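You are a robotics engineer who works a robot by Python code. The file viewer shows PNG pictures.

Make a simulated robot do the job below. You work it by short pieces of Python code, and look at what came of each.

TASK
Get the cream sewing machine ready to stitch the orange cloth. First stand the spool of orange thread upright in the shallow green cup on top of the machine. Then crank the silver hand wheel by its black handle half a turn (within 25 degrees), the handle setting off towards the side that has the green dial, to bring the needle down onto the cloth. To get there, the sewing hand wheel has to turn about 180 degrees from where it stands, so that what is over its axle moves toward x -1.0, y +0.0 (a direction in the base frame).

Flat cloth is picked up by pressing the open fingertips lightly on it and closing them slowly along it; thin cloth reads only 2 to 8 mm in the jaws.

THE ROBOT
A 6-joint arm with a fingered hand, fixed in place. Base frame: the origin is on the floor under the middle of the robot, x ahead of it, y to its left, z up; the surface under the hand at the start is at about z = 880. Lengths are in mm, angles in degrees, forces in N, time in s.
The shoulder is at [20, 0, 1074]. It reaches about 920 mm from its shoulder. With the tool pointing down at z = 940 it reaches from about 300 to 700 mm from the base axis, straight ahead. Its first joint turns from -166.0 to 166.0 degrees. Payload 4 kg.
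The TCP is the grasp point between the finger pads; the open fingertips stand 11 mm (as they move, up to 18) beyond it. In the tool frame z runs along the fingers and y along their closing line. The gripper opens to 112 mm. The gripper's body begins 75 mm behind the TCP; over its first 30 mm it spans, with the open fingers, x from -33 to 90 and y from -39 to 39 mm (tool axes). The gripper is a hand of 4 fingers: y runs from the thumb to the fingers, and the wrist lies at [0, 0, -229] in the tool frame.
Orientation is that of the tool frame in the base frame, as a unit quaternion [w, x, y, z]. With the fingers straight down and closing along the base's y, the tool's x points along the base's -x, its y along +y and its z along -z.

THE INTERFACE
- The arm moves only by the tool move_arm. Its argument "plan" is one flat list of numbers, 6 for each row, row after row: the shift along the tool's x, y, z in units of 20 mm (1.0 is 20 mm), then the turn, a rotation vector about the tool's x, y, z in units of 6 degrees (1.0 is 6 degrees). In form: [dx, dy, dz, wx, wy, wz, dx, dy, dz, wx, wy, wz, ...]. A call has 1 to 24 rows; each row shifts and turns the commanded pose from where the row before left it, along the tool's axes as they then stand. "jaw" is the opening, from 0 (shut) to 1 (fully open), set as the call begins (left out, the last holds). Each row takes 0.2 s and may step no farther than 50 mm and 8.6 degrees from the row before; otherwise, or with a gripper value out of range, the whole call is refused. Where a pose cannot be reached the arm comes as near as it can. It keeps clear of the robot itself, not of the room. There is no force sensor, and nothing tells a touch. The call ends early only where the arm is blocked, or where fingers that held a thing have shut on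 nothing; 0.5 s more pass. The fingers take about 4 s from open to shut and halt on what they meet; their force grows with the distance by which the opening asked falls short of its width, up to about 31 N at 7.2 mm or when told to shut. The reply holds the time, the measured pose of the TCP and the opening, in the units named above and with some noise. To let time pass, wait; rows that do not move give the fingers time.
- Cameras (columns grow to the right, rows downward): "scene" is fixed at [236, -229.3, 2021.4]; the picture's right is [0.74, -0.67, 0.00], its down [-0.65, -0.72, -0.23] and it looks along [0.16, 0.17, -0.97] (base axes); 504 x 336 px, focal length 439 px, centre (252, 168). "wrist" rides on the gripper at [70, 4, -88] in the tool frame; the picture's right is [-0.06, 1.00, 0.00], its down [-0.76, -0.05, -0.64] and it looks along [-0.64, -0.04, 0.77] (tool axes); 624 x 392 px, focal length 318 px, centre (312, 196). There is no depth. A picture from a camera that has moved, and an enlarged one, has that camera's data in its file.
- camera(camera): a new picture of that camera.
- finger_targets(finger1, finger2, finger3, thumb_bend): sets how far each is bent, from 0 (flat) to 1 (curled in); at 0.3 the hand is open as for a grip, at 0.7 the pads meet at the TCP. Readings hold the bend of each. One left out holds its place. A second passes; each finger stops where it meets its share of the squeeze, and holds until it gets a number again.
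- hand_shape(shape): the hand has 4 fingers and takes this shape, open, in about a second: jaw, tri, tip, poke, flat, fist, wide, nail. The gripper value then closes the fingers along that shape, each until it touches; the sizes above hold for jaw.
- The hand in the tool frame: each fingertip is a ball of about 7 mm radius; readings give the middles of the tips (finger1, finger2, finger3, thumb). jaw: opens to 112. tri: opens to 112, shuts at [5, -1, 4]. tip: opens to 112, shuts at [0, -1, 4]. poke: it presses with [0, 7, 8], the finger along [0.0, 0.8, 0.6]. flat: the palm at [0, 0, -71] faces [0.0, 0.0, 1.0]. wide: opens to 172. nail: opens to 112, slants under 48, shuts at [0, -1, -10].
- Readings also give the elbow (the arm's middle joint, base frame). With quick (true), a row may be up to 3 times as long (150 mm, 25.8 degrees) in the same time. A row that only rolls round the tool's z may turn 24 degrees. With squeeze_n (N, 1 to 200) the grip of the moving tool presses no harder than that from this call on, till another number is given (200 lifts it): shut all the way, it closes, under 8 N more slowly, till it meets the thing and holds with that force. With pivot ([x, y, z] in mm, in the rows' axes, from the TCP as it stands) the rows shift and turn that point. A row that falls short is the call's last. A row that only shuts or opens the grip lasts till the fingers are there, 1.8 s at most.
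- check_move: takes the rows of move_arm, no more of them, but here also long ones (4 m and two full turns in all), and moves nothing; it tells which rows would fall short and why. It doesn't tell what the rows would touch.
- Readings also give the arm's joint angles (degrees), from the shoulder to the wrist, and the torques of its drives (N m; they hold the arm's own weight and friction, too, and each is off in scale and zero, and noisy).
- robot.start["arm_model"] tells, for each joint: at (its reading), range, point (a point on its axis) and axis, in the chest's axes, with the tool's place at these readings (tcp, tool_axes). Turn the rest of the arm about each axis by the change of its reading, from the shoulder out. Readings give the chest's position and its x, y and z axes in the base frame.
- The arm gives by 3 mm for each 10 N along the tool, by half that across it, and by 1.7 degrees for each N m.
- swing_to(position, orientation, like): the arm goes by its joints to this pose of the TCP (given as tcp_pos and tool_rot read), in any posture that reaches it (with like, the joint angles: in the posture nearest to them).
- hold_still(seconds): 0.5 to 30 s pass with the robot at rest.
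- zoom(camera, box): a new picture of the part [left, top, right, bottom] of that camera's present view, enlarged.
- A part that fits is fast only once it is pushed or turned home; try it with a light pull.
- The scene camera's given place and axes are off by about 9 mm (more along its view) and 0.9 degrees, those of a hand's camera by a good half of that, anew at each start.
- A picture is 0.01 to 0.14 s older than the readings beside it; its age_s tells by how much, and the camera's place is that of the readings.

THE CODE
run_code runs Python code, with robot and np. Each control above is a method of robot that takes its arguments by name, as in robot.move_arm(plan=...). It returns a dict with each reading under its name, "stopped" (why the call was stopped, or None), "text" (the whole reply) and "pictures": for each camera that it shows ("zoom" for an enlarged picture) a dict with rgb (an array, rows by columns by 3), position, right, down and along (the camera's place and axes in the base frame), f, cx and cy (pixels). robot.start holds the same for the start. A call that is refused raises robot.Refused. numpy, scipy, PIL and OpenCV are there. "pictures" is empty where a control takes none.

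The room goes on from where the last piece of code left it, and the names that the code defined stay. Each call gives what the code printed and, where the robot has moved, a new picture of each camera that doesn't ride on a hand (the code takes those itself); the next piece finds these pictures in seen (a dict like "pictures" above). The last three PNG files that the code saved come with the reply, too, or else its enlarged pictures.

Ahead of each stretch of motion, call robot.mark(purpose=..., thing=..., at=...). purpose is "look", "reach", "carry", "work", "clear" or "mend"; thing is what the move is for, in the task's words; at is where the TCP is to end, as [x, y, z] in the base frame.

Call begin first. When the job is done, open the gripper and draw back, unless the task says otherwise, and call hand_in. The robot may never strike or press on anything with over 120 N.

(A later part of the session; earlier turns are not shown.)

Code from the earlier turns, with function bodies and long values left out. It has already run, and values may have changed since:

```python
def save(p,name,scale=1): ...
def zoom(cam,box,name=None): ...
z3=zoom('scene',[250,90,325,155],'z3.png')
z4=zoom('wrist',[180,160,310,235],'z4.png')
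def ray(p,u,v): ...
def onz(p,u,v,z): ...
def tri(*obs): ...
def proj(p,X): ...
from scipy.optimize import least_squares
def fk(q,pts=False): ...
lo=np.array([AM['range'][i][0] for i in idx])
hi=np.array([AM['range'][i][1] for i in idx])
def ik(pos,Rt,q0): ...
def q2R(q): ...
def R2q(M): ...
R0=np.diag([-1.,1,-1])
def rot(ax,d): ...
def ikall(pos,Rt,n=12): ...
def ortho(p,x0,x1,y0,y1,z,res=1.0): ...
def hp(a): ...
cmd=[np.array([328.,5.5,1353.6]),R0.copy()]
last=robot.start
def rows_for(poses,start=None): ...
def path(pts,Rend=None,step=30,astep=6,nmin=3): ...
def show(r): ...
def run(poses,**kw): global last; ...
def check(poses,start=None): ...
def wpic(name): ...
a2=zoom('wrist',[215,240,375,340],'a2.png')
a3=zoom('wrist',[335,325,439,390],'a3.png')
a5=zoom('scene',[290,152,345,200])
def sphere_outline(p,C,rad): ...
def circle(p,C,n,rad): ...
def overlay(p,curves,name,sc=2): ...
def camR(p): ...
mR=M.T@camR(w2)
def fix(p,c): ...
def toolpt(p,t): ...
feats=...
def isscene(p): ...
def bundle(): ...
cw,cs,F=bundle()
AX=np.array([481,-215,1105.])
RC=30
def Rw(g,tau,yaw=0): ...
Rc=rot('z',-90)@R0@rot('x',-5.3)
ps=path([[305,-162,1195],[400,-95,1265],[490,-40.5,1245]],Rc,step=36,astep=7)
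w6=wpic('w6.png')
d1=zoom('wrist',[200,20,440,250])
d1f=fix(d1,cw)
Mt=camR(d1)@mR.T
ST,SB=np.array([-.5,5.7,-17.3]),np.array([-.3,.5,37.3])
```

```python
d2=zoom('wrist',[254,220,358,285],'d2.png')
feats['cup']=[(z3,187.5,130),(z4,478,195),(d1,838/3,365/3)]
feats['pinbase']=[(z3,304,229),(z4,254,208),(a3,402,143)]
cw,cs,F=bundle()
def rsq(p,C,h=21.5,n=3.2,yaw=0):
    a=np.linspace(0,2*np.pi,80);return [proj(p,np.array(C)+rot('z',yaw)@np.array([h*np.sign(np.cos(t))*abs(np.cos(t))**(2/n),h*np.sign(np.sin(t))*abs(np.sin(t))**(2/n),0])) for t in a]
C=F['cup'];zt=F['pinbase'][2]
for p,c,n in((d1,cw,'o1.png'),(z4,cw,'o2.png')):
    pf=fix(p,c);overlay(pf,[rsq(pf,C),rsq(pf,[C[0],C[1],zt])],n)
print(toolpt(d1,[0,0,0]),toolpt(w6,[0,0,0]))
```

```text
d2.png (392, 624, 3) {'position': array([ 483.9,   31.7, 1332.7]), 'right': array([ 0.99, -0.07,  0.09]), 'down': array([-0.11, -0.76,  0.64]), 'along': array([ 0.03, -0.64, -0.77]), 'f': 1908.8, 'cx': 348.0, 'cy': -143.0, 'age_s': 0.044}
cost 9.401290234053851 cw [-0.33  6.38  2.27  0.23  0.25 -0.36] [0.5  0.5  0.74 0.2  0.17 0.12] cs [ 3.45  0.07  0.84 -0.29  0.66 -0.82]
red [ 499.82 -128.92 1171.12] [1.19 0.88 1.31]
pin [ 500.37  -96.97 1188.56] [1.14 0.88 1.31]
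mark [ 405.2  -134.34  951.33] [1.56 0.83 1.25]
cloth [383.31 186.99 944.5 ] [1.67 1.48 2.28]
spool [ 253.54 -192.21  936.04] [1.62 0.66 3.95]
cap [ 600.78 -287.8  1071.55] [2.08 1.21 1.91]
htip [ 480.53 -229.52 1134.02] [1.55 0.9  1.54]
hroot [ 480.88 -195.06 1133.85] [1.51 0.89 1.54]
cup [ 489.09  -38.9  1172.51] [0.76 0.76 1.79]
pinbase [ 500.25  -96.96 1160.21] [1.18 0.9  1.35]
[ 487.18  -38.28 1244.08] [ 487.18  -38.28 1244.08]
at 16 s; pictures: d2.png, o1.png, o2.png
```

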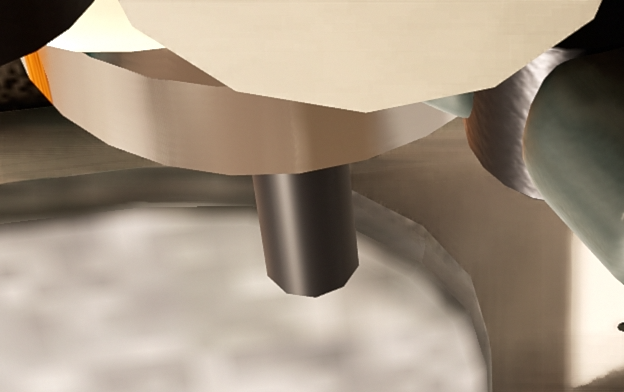

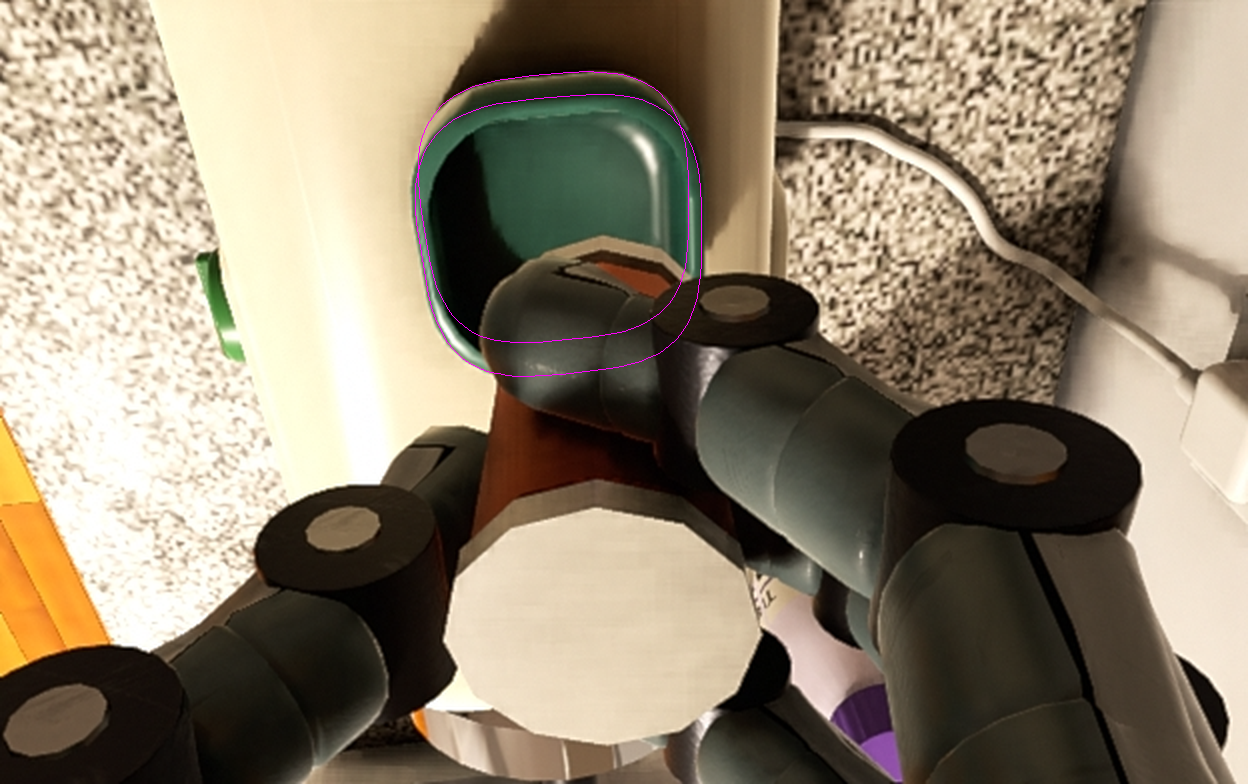

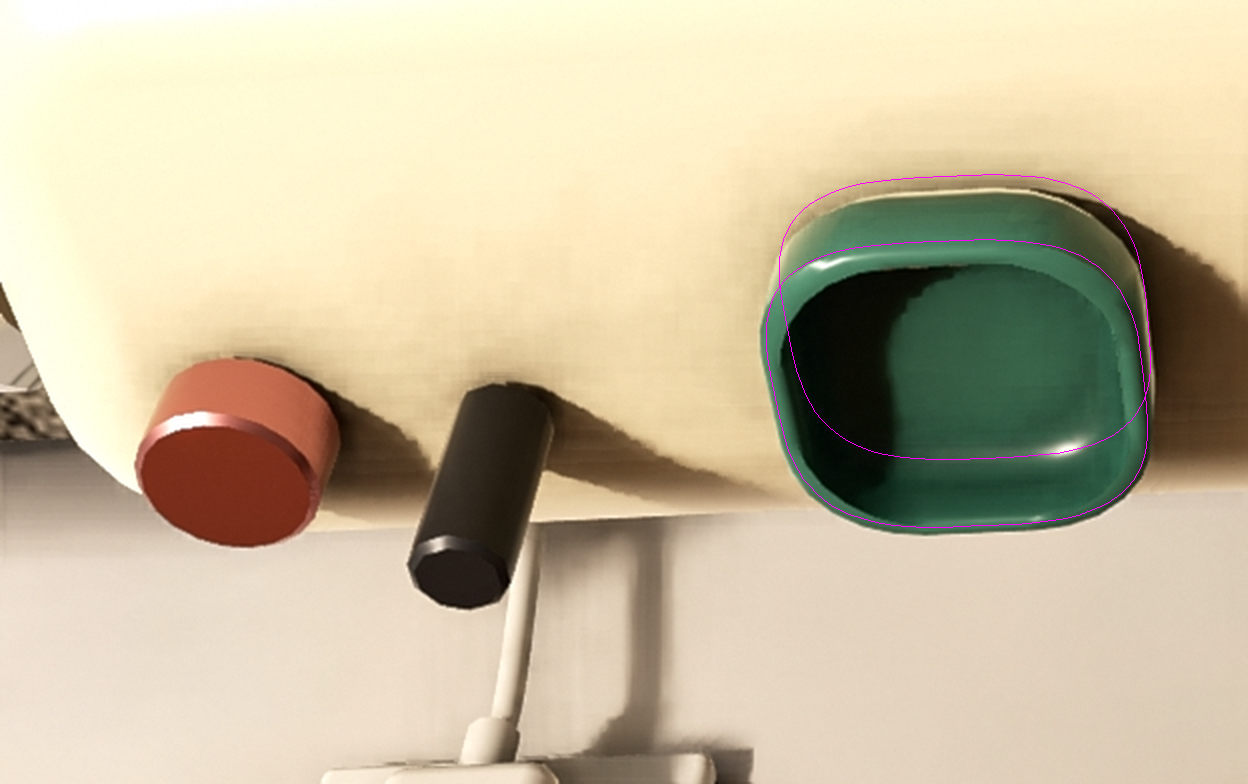

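```python
def sync(p): cmd[0]=(np.array(last['tcp_pos'])+toolpt(p,[0,0,0]))/2
sync(w6)
Rc=rot('z',-90)@R0@rot('x',-0.8)
robot.mark(purpose='carry',thing='spool of orange thread',at=[489,-39,1199])
r=run(path([[488.8,-38.8,1213]],Rc,step=12,nmin=4))
w7=robot.camera(camera='wrist')['pictures']['wrist'];print(toolpt(w7,[0,0,0]))
e1=zoom('wrist',[200,50,440,250]);ef=fix(e1,cw);Mt=camR(e1)@mR.T
ST,SB=np.array([-.5,1,-17.8]),np.array([-.3,0,37.3])
overlay(ef,[circle(ef,toolpt(e1,ST),Mt@(ST-SB),14.3),circle(ef,toolpt(e1,SB),Mt@(ST-SB),14.3),rsq(ef,C)],'e1.png',3)
print(toolpt(e1,SB))
```

```text
t 17.6 stop None tcp [489.8, -40.7, 1213.0] err [ 1.  -1.9  0. ] rerr [-0.24  0.23 -0.16] grip 5.4
 q [4.5, 19.6, 0.0, 74.8, 2.2, 85.0, -6.6] tq [-1.15, -17.27, 0.5, -6.07, -0.02, -0.01, 0.03] 
 bend [0.74, 0.64, 0.75, 0.67] tips [[19.5, -1.9, 2.2], [-0.5, 14.0, 3.8], [-18.6, -2.3, 0.5], [-0.4, -12.3, 2.9]]
[ 489.79  -40.85 1212.96]
None (392, 624, 3) {'position': array([ 494. ,   29.3, 1301.4]), 'right': array([ 1.  , -0.07,  0.01]), 'down': array([-0.06, -0.76,  0.64]), 'along': array([-0.04, -0.64, -0.77]), 'f': 623.5, 'cx': 296.3, 'cy': 286.2, 'age_s': 0.028}
[ 490.2   -41.27 1175.66]
at 18 s; pictures: scene, e1.png
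```

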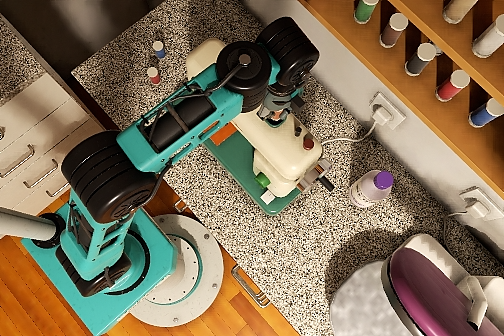

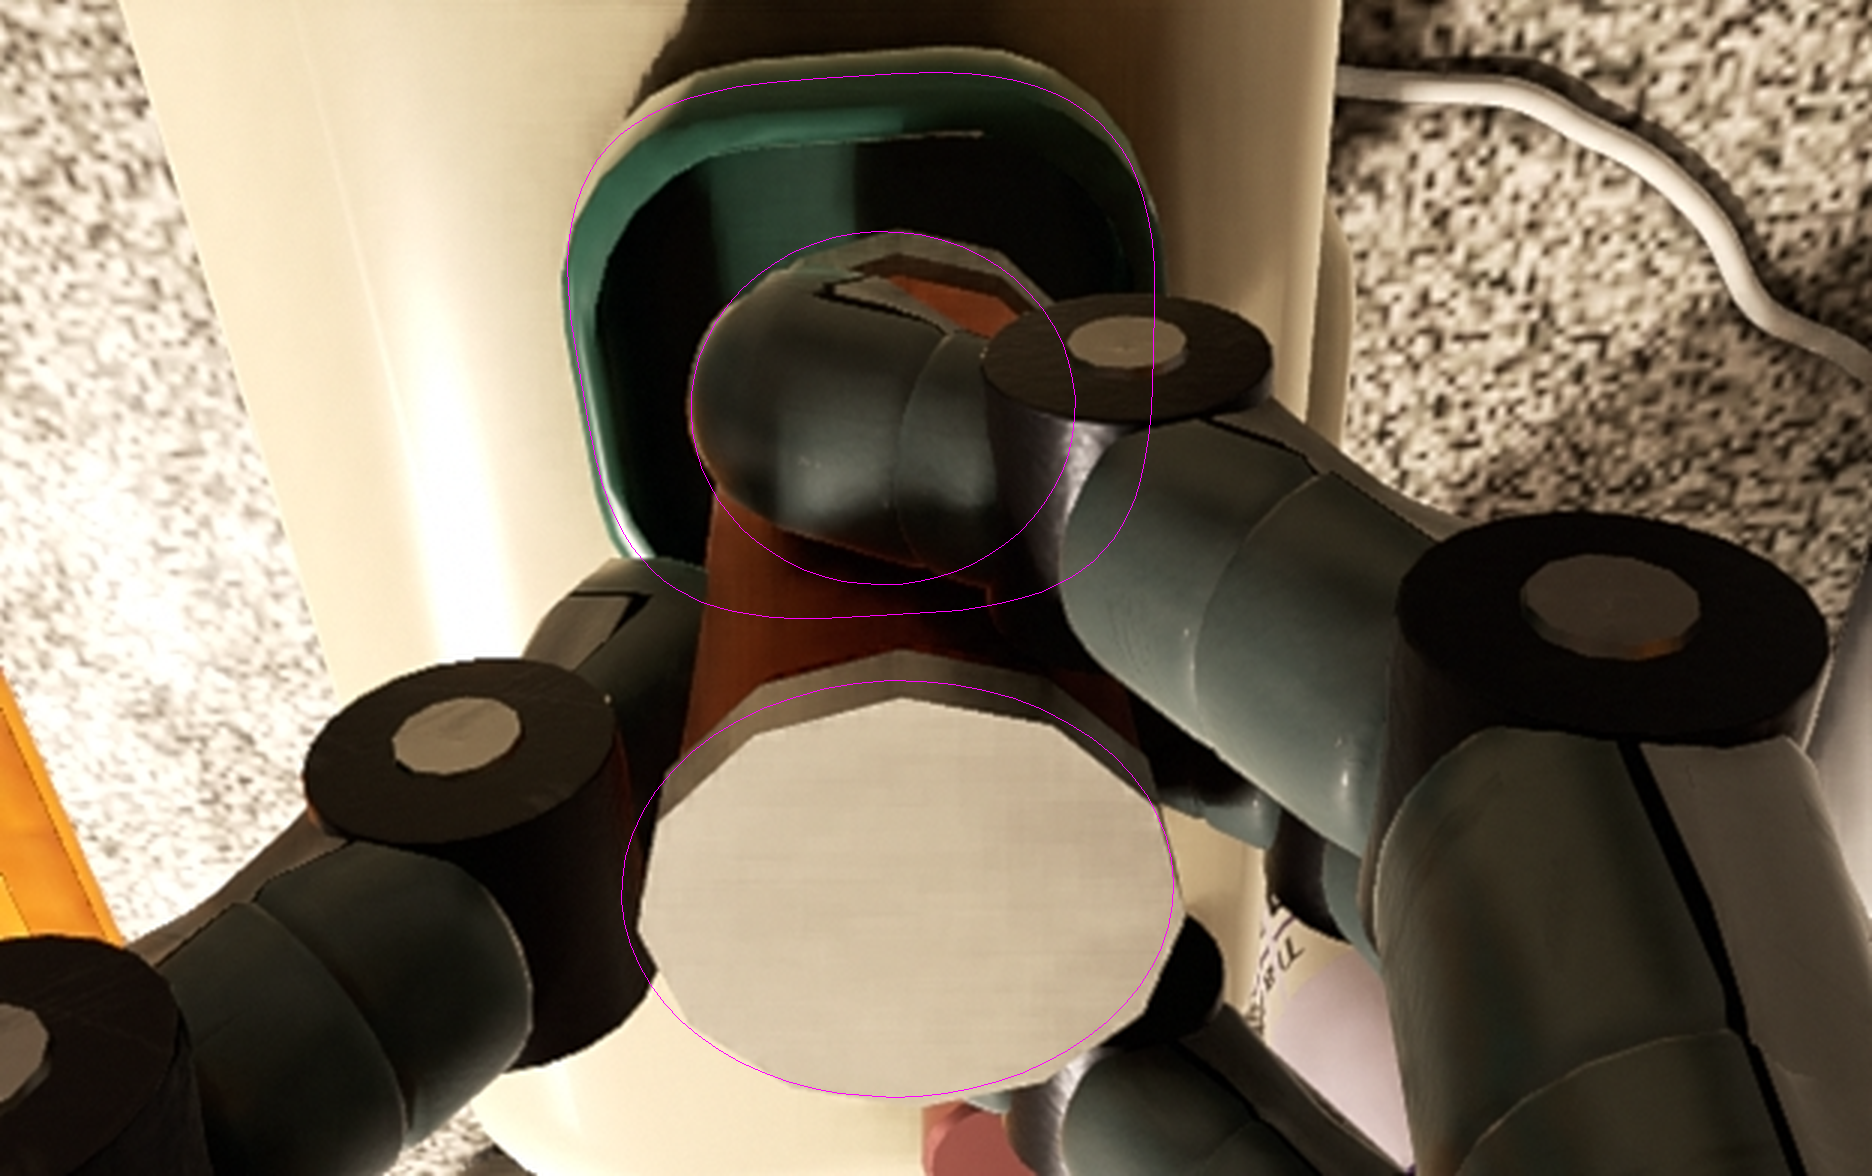

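```python
sync(w7)
r=run(path([[488.6,-39,1208],[488.5,-38.8,1198.5]],step=5,nmin=4))
w8=robot.camera(camera='wrist')['pictures']['wrist'];print(toolpt(w8,[0,0,0]))
e2=zoom('wrist',[200,50,440,250]);ef=fix(e2,cw);Mt=camR(e2)@mR.T
overlay(ef,[circle(ef,toolpt(e2,ST),Mt@(ST-SB),14.3),circle(ef,toolpt(e2,SB),Mt@(ST-SB),14.3),rsq(ef,C)],'e2.png',3)
print(toolpt(e2,SB))
```

```text
t 18.7 stop None tcp [490.1, -39.1, 1200.9] err [ 1.6 -0.3  2.4] rerr [-0.24 -0.09 -0.  ] grip 5.7
 q [4.4, 19.2, 0.0, 77.7, 1.6, 82.2, -5.9] tq [-0.92, -14.02, 0.58, -4.75, -0.17, 0.06, 0.08] 
 bend [0.74, 0.64, 0.75, 0.67] tips [[19.5, -1.9, 2.2], [-0.5, 14.0, 3.8], [-18.6, -2.3, 0.5], [-0.4, -12.3, 2.9]]
[ 488.89  -38.17 1200.03]
None (392, 624, 3) {'position': array([ 492.6,   32.1, 1288.4]), 'right': array([ 1.  , -0.07,  0.02]), 'down': array([-0.06, -0.76,  0.64]), 'along': array([-0.03, -0.64, -0.76]), 'f': 623.5, 'cx': 296.3, 'cy': 286.2, 'age_s': 0.046}
[ 489.52  -38.64 1162.74]
at 19 s; pictures: scene, e2.png
```

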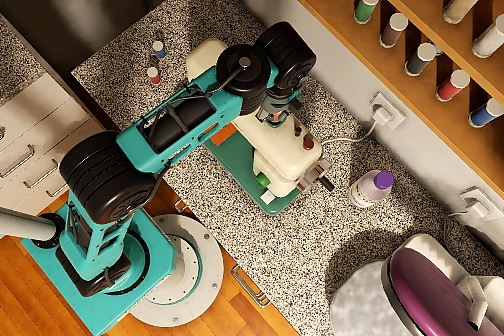

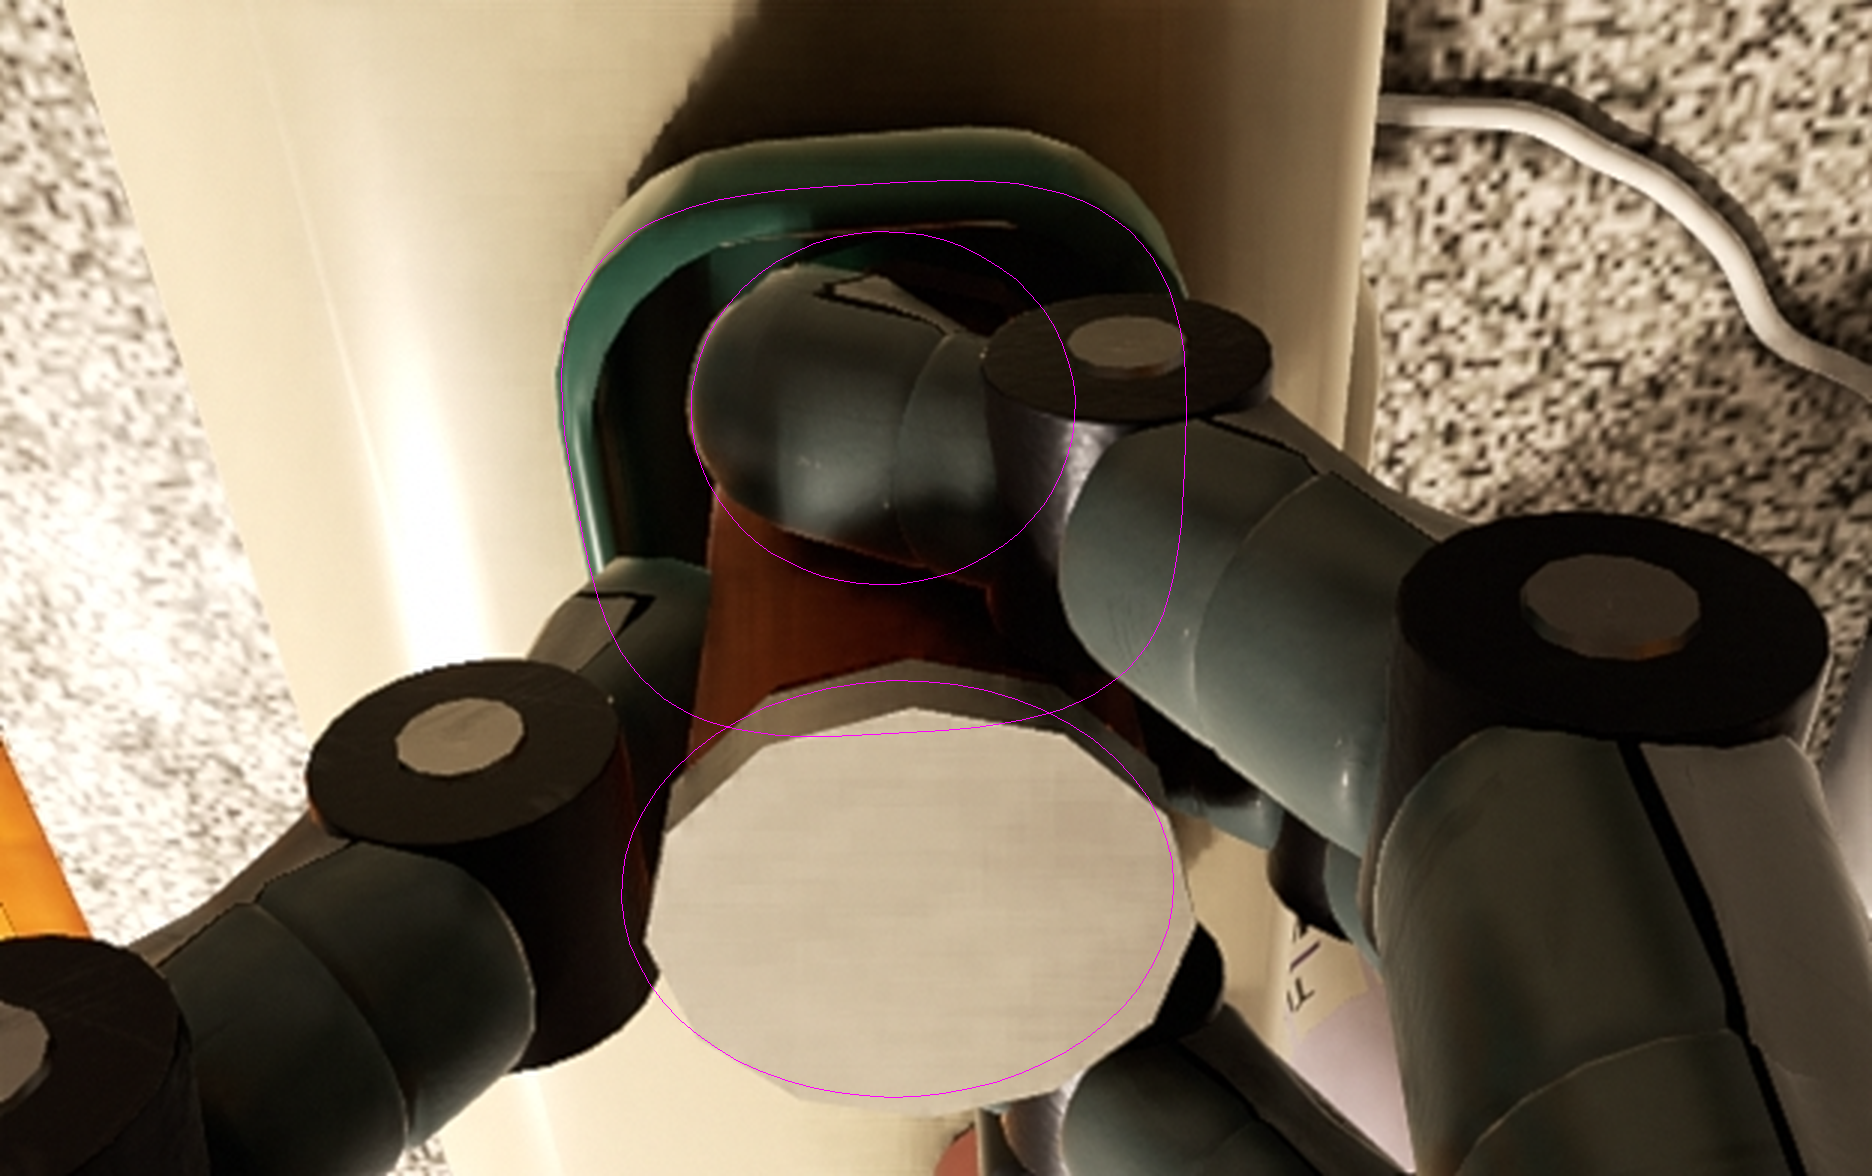

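```python
robot.mark(purpose='clear',thing='spool of orange thread',at=[489,-39,1255])
r=run([(cmd[0].copy(),cmd[1])],jaw=0.5)
w9=wpic('w9.png')
```

```text
t 20.8 stop None tcp [488.5, -38.5, 1199.2] err [0.  0.3 0.7] rerr [-0.24  0.07 -0.16] grip 56.0
 q [4.4, 19.3, 0.0, 77.9, 1.5, 82.0, -5.8] tq [-0.76, -16.07, 0.6, -5.85, -0.06, -0.09, 0.06] 
 bend [0.5, 0.49, 0.5, 0.5] tips [[18.6, 33.9, 5.0], [-0.1, 35.6, 4.8], [-19.5, 33.9, 3.5], [0.0, -36.4, 2.7]]
at 21 s; pictures: scene, w9.png
```

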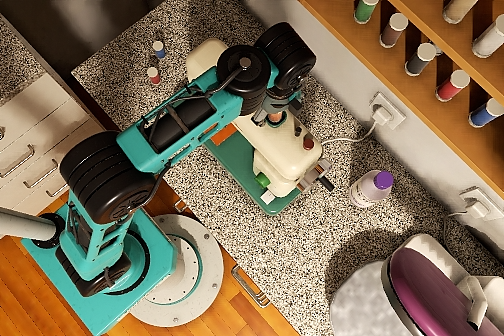

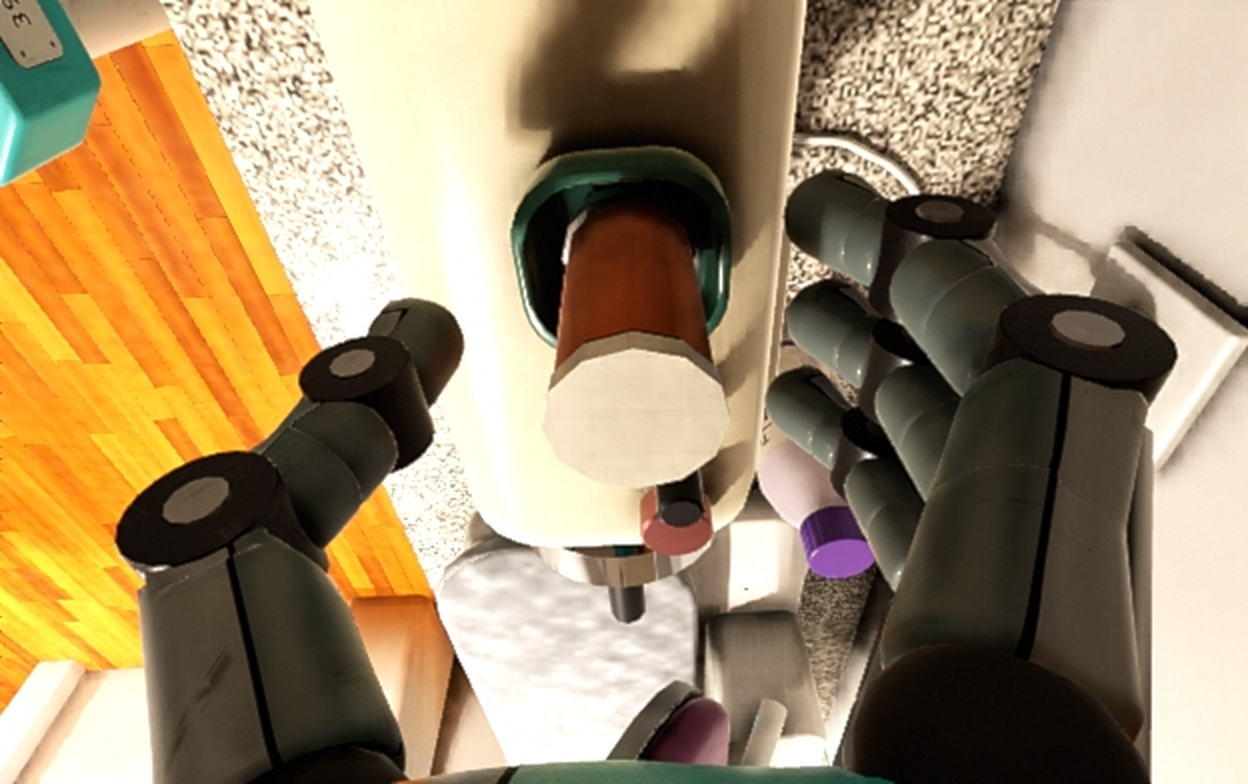

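```python
from scipy.interpolate import PchipInterpolator
sync(w9)
robot.mark(purpose='clear',thing='spool of orange thread',at=[488,-40,1250])
r=run(path([[488,-40,1250]],rot('y',-3)@rot('z',-100)@R0,step=20))
n=24;t=np.arange(1,n+1)/n
w=np.ones(n);w[[0,-1]]=.4;w[[1,-2]]=.75;u=np.cumsum(w)/w.sum()
f=PchipInterpolator([0,.3,.65,1],np.array([cmd[0],[484,-95,1254],[477,-165,1238],[472,-212,1195]]))
ps=[(f(x),rot('y',-3-5*x)@rot('z',-100-170*x)@R0) for x in u]
check(ps)
robot.mark(purpose='reach',thing='black handle of the hand wheel',at=[481,-213,1138])
r=run(ps)
w10=wpic('w10.png')
```

```text
t 22.1 stop None tcp [488.5, -39.8, 1251.6] err [0.5 0.2 1.6] rerr [-0.11 -0.08  0.09] grip 55.4
 q [5.0, 18.4, 0.0, 69.5, -0.8, 88.9, 5.7] tq [-0.52, -15.15, 0.56, -6.02, -0.13, -0.06, 0.04] 
 bend [0.5, 0.5, 0.5, 0.5] tips [[18.6, 33.9, 5.0], [0.2, 34.9, 4.6], [-19.5, 33.9, 3.5], [0.0, -36.4, 2.7]]
would fall short: row 20, 22, 24 (row 20: joint 4 at its end (1 is at the shoulder); short by 5.0 mm and 4.0 degrees; another posture of the arm reaches the last pose)
fingertips at the last pose, as now bent (base frame): [[441.0, -231.0, 1187.0], [439.0, -212.0, 1186.0], [440.0, -193.0, 1187.0], [509.0, -212.0, 1198.0]]
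t 26.7 stop None tcp [477.8, -193.7, 1221.3] err [ 5.8 18.3 26.3] rerr [-3.81  0.88 27.47] grip 55.4
 q [14.7, 32.3, 0.0, 50.6, 84.7, 91.6, 52.8] tq [-1.2, -19.14, 0.56, -4.8, -0.27, -0.17, 0.08] 
 bend [0.5, 0.5, 0.5, 0.5] tips [[18.6, 33.9, 5.0], [0.2, 34.9, 4.6], [-19.5, 33.9, 3.5], [0.0, -36.4, 2.7]]
at 27 s; pictures: scene, w10.png
```

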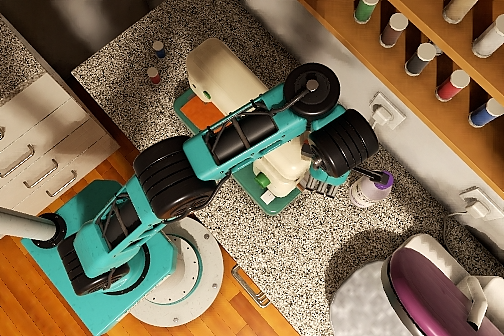

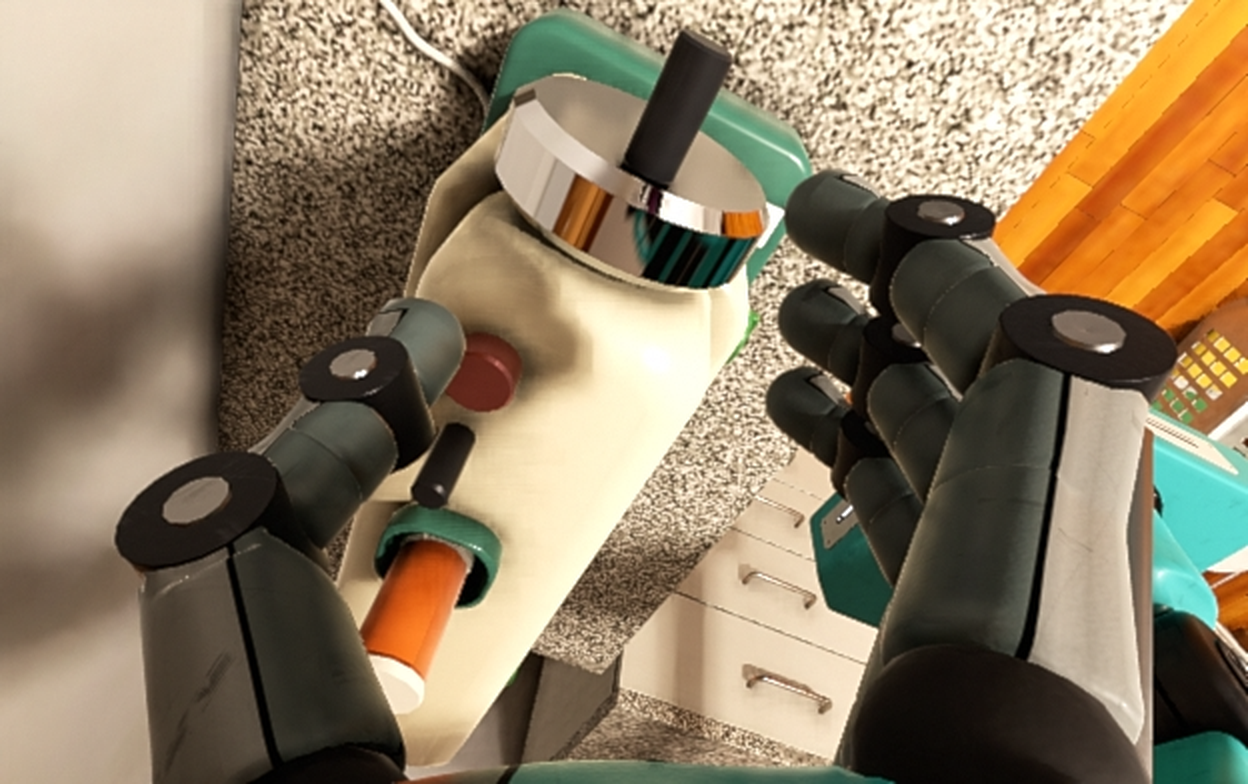

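```python
print(r['text'])
cmd[1]=q2R(last['tool_rot']);sync(w10)
g1=zoom('wrist',[225,5,415,155]);save(g1,'g1.png',2)
g2=zoom('wrist',[170,155,290,265]);save(g2,'g2.png',2)
qa=np.array(last['joint angles'])
for tgt in([472,-213,1195],[468,-213,1210]):
    qb,e=ik(np.array(tgt),Rw(10,0),[25,20,0,80,0,70,155]);print(qb,e)
    for s in np.linspace(0,1,7):
        p,Rt,P=fk(qa+(qb-qa)*s,True);print(p,Rt[:,2],P[5])
```

```text
clock: 26.7
tcp_pos: [477.8, -193.7, 1221.3]
tool_rot: [-0.031, 0.854, -0.516, 0.054]
grip_width: 55.4
shape: jaw
bend: [0.5, 0.5, 0.5, 0.5]
fingertips: [[18.6, 33.9, 5.0], [0.2, 34.9, 4.6], [-19.5, 33.9, 3.5], [0.0, -36.4, 2.7]]
joint angles: [14.7, 32.3, 0.0, 50.6, 84.7, 91.6, 52.8]
joint torques: [-1.2, -19.14, 0.56, -4.8, -0.27, -0.17, 0.08]
elbow: [252.2, -59.7, 1382.3]
out of reach, approached as far as the arm can: row 20 (row 20: joint 4 at its end (1 is at the shoulder); short by 6.0 mm and 4.0 degrees)
joints allow a turn about the tool's z of: [110.0, -220.0]
chest position: [-0.9, -0.1, 1075.0]
chest axes: [[1.0, 0.0, 0.0], [0.0, 1.0, 0.0], [0.0, 0.0, 1.0]]
None (392, 624, 3) {'position': array([ 495.2, -256.7, 1311.6]), 'right': array([-0.91, -0.41, -0.11]), 'down': array([-0.39,  0.7 ,  0.59]), 'along': array([-0.17,  0.58, -0.8 ]), 'f': 831.4, 'cx': 291.1, 'cy': 499.1, 'age_s': 0.023}
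None (392, 624, 3) {'position': array([ 495.2, -256.7, 1311.6]), 'right': array([-0.91, -0.41, -0.11]), 'down': array([-0.39,  0.7 ,  0.59]), 'along': array([-0.17,  0.58, -0.8 ]), 'f': 1133.7, 'cx': 604.2, 'cy': 146.1, 'age_s': 0.023}
[ 30.02  19.2    0.    79.51 -16.28  71.94 165.87] 3.2930500409570405e-13
[ 477.31 -193.21 1221.01] [ 0.12 -0.   -0.99] [ 448.91 -192.42 1448.04]
[ 471.37 -221.89 1220.44] [ 0.08 -0.05 -1.  ] [ 453.8  -210.01 1448.25]
[ 470.35 -242.61 1218.34] [ 0.06 -0.09 -0.99] [ 457.01 -221.54 1445.77]
[ 472.49 -253.17 1214.18] [ 0.07 -0.11 -0.99] [ 457.37 -227.09 1440.99]
[ 475.35 -252.04 1208.15] [ 0.09 -0.11 -0.99] [ 453.84 -227.05 1434.56]
[ 476.14 -238.52 1201.2 ] [ 0.13 -0.07 -0.99] [ 445.63 -222.06 1427.36]
[ 472. -213. 1195.] [ 0.17  0.   -0.98] [ 432.26 -213.03 1420.32]
[ 30.76  18.79   0.    77.31 -19.36  74.45 168.32] 4.755091279116325e-13
[ 477.31 -193.21 1221.01] [ 0.12 -0.   -0.99] [ 448.91 -192.42 1448.04]
[ 472.36 -221.41 1222.72] [ 0.08 -0.05 -1.  ] [ 453.25 -210.64 1450.47]
[ 471.63 -241.51 1222.99] [ 0.07 -0.08 -0.99] [ 455.94 -222.45 1450.46]
[ 473.36 -251.57 1221.39] [ 0.08 -0.1  -0.99] [ 455.75 -227.98 1448.29]
[ 475.14 -250.3  1218.07] [ 0.1  -0.1  -0.99] [ 451.58 -227.71 1444.53]
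[ 474.27 -237.26 1213.83] [ 0.14 -0.07 -0.99] [ 442.59 -222.39 1439.94]
[ 468. -213. 1210.] [ 0.17  0.   -0.98] [ 428.26 -213.03 1435.32]
at 27 s; pictures: g1.png, g2.png
```

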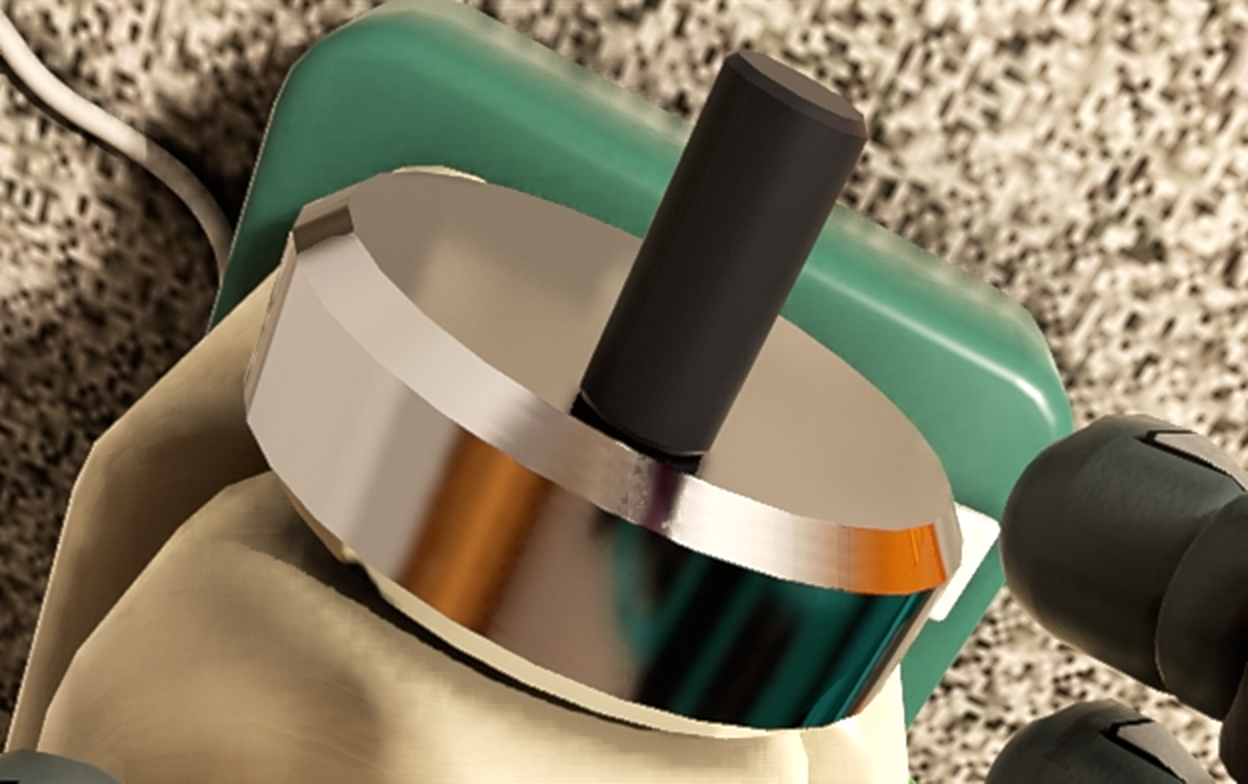

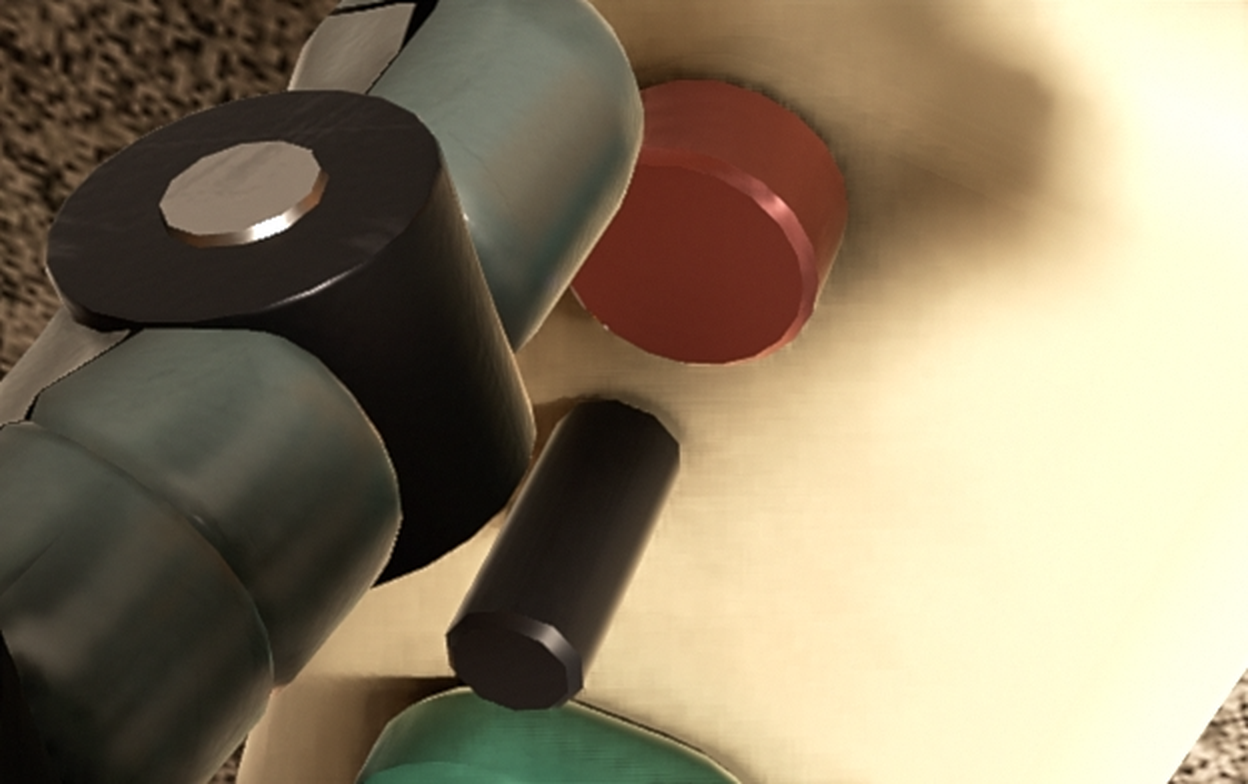

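```python
feats['pin'].append((g2,508/2,665/2));feats['red'].append((g2,683/2,264/2));feats['htip'].append((g1,801/2,86/2))
cw,cs,F=bundle()
face=np.array([(349,207),(358,186),(392,172),(440,173),(490,184),(560,205),(640,238),(780,315),(850,368),(905,425),(945,478),(950,500),(938,522),(900,529),(850,527),(790,512),(700,478),(570,413),(500,372),(440,328),(385,275),(354,232)])/2
def ony(p,u,v,y):
    o,d=ray(p,u,v);return o+d*(y-o[1])/d[1]
gf=fix(g1,cw)
for y in(-192,-193,-194,-195,-196):
    P=np.array([ony(gf,*q,y) for q in face])[:,[0,2]]
    s=least_squares(lambda x:np.linalg.norm(P-x[:2],axis=1)-x[2],[480,1100,40]);print(y,s.x,s.fun.std())
def wheelcurves(p,Cw,H,rf=41,rw=45):
    n=[0,1,0];Cw=np.array(Cw,float);H=np.array(H,float)
    return [circle(p,Cw,n,rf),circle(p,Cw+[0,4,0],n,rw),circle(p,Cw+[0,24,0],n,rw),circle(p,[H[0],Cw[1],H[2]],n,8),circle(p,H,n,8)]
Cw=[481,-194,1102]
for p,c,n in((g1,cw,'o1.png'),(a2,cw,'o2.png'),(a5,cs,'o3.png')):
    pf=fix(p,c);overlay(pf,wheelcurves(pf,Cw,F['htip']),n)
```

```text
cost 9.85733235386087 cw [-0.36  6.3   2.44  0.19  0.3  -0.38] [0.46 0.44 0.67 0.16 0.13 0.11] cs [ 3.91  0.07  0.67 -0.27  0.64 -0.88]
red [ 500.6  -128.76 1170.71] [0.61 0.63 1.06]
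pin [ 500.84  -96.73 1188.45] [0.61 0.65 1.01]
mark [ 405.73 -134.1   951.06] [1.15 0.64 1.2 ]
cloth [383.5  187.24 944.58] [1.46 1.39 2.21]
spool [ 254.08 -192.15  935.02] [1.28 0.63 3.51]
cap [ 601.52 -287.54 1071.41] [1.7  1.01 1.88]
htip [ 481.36 -229.25 1133.69] [0.7  0.58 1.34]
hroot [ 481.5  -194.87 1133.64] [1.2  0.74 1.5 ]
cup [ 489.23  -38.75 1172.86] [0.72 0.63 1.57]
pinbase [ 500.68  -96.7  1160.14] [0.97 0.69 1.3 ]
-192 [ 480.84 1095.29   41.88] 0.665220087772567
-193 [ 481.04 1099.     41.16] 0.6538895146939812
-194 [ 481.24 1102.72   40.45] 0.6425589416152755
-195 [ 481.44 1106.43   39.74] 0.6312283685366212
-196 [ 481.64 1110.15   39.02] 0.6198977954579807
at 27 s; pictures: o1.png, o2.png, o3.png
```

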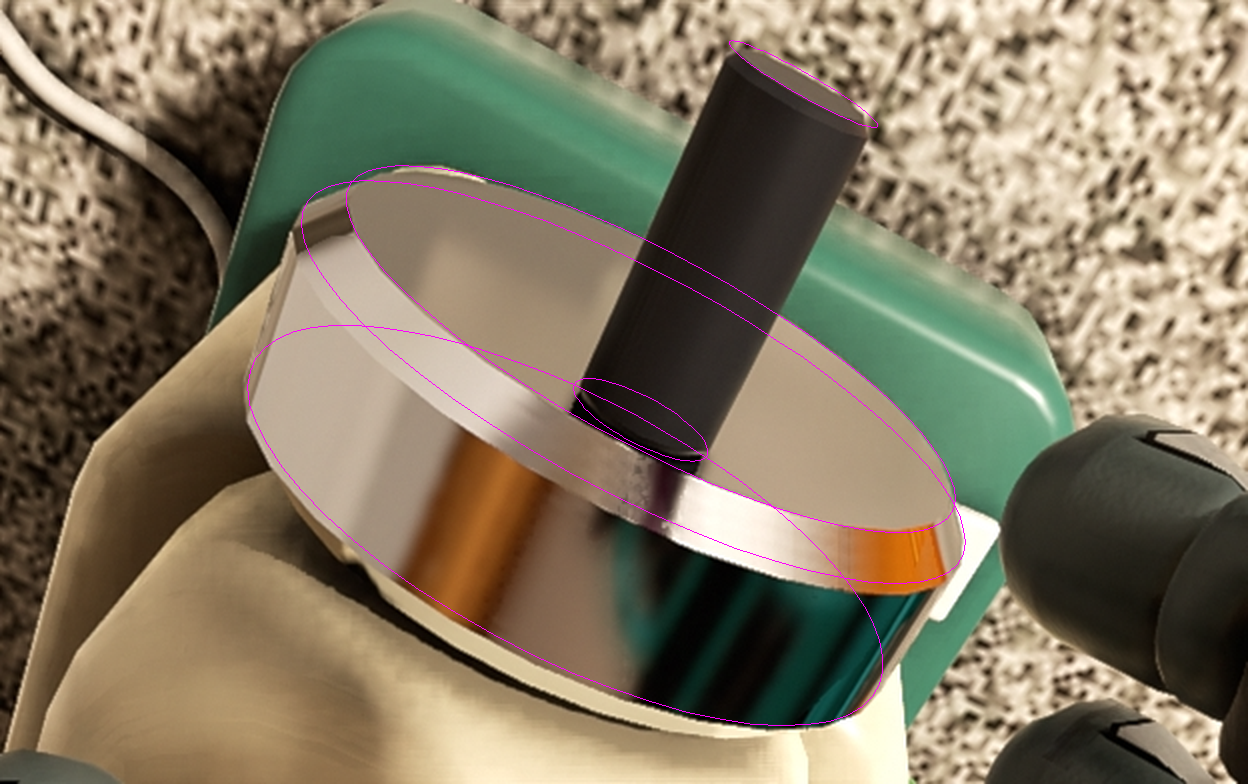

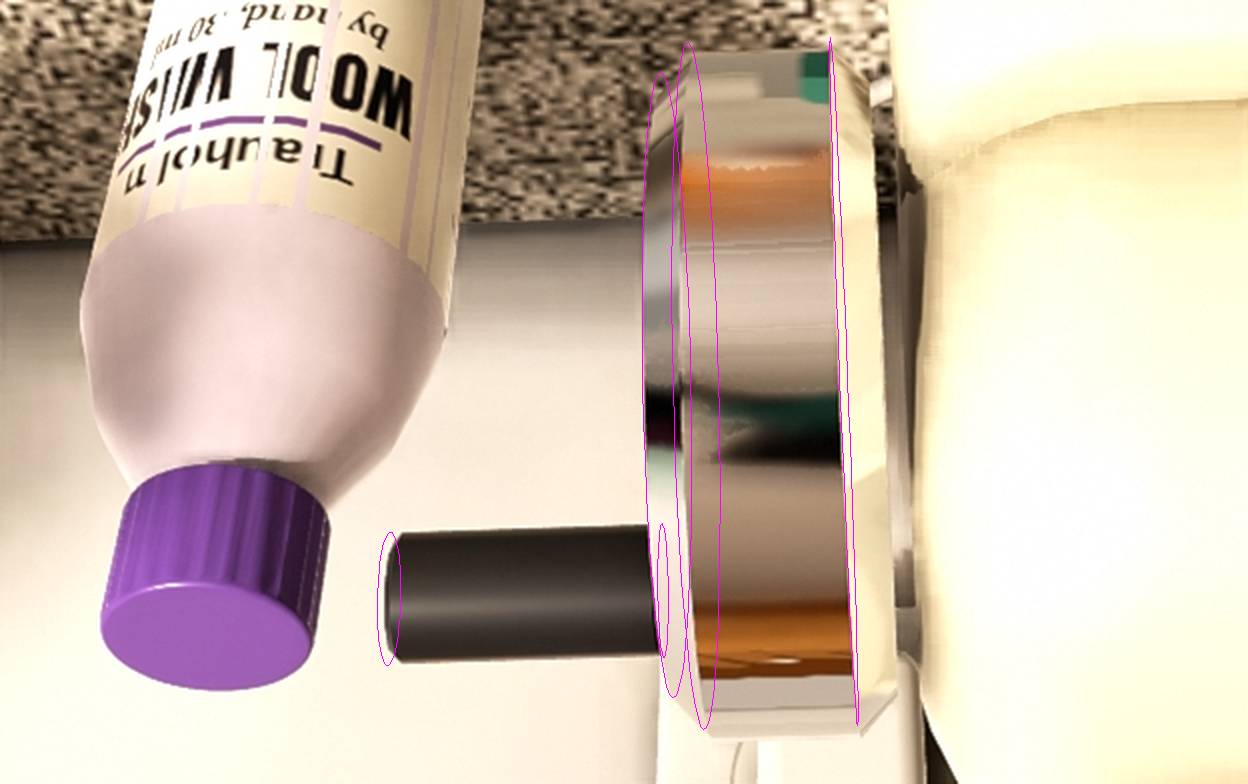

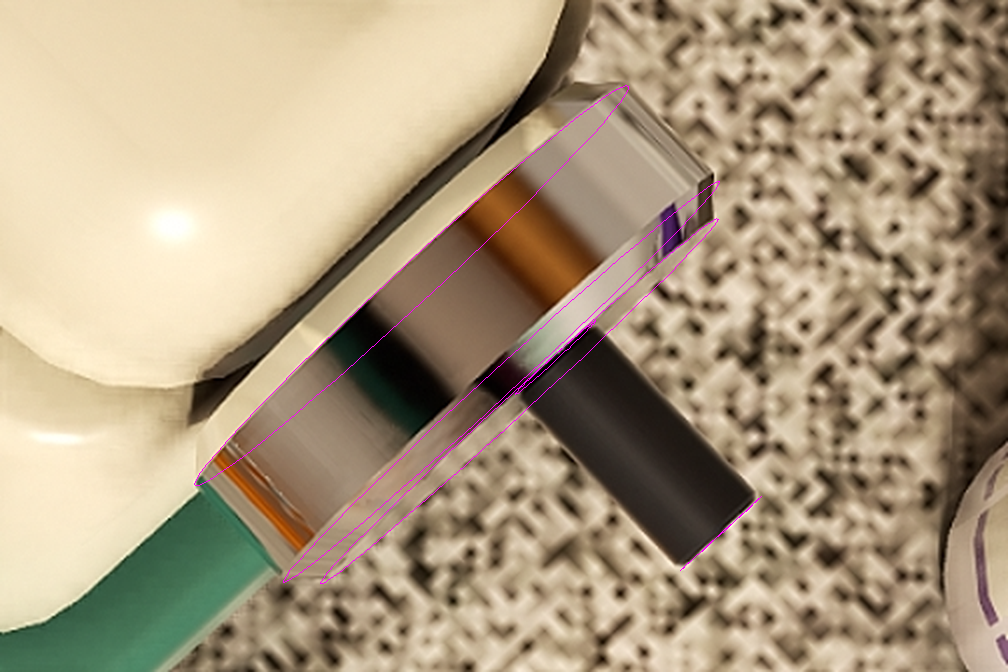

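```python
AX=np.array([481.2,-212.5,1103.]);RC=30.7
def Hpos(th): return AX+RC*np.array([-np.sin(np.radians(th)),0,np.cos(np.radians(th))])
def crank(th,g,hz=5,hy=-.5):
    Rt=Rw(g,0);return Hpos(th)-Rt@np.array([0,hy,hz]),Rt
Pg,Rg=crank(0,6);Ph=Pg-52*Rg[:,2]
qb,e=ik(Ph,Rg,[25,20,0,80,0,70,155]);print(Ph,qb,e)
q=qb;ok=e<.5
for th in range(0,181,30):
    q,e=ik(*crank(th,6+70*th/180),q);print(th,q,round(e,1));ok&=e<.5
for s in np.linspace(0,1,5): print(fk(qa+(qb-qa)*s)[0])
if ok:
    robot.mark(purpose='reach',thing='black handle of the hand wheel',at=[float(x) for x in Pg])
    r=robot.swing_to(position=[float(x) for x in Ph],orientation=[float(x) for x in R2q(Rg)],like=[float(x) for x in qb])
    cmd[0],cmd[1]=Ph,Rg;last=r;show(r)
    if not r['stopped'] and np.linalg.norm(r['tcp_pos']-Ph)<6:
        r=robot.hand_shape(shape='tip');last=r;show(r)
    w11=wpic('w11.png')
```

```text
[ 474.74 -212.5  1190.34] [ 28.25  21.68   0.    76.06 -12.41  76.68 163.96] 2.60061807795342e-13
0 [ 27.14  23.03   0.    83.68  -7.26  67.79 159.71] 0.0
30 [ 32.21  15.74   0.    97.89 -14.7   50.37 160.45] 0.0
60 [ 37.74  11.18   0.   110.92 -20.76  32.18 157.41] 0.0
90 [ 43.46  10.32   0.   122.23 -27.66  13.53 151.42] 0.0
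120 [ 48.75  13.88   0.   131.21 -36.87  -4.75 141.79] 0.0
150 [ 53.03  22.04   0.   137.43 -50.41 -20.83 126.82] 0.0
180 [ 55.59  34.19   0.   140.89 -70.21 -31.71 104.95] 0.0
[ 477.31 -193.21 1221.01]
[ 473.7  -226.91 1217.97]
[ 476.38 -243.5  1211.28]
[ 479.18 -238.97 1201.12]
[ 474.74 -212.5  1190.34]
t 29.2 stop None tcp [476.2, -214.5, 1192.6] err [ 1.46 -2.    2.26] rerr [0.3  1.95 0.42] grip 55.4
 q [17.1, 35.6, 0.0, 50.5, 84.9, 91.6, 77.8] tq [-0.41, -20.46, 0.61, -4.57, -0.23, -0.02, 0.1] 
 bend [0.5, 0.5, 0.5, 0.5] tips [[18.6, 33.9, 5.0], [0.2, 34.9, 4.6], [-19.5, 33.9, 3.5], [0.0, -36.4, 2.7]]
t 30.1 stop None tcp [476.1, -214.7, 1192.5] err [ 1.36 -2.2   2.16] rerr [0.38 1.87 0.43] grip 112.1
 q [17.1, 35.6, 0.0, 50.5, 84.8, 91.6, 77.8] tq [-0.86, -20.36, 0.45, -5.0, -0.11, -0.11, 0.06] 
 bend [0.09, 0.31, 0.08, 0.3] tips [[19.2, 80.2, -6.2], [0.1, 61.9, 5.9], [-18.7, 80.2, -5.7], [-0.6, -62.9, 3.9]]
at 30 s; pictures: scene, w11.png
```

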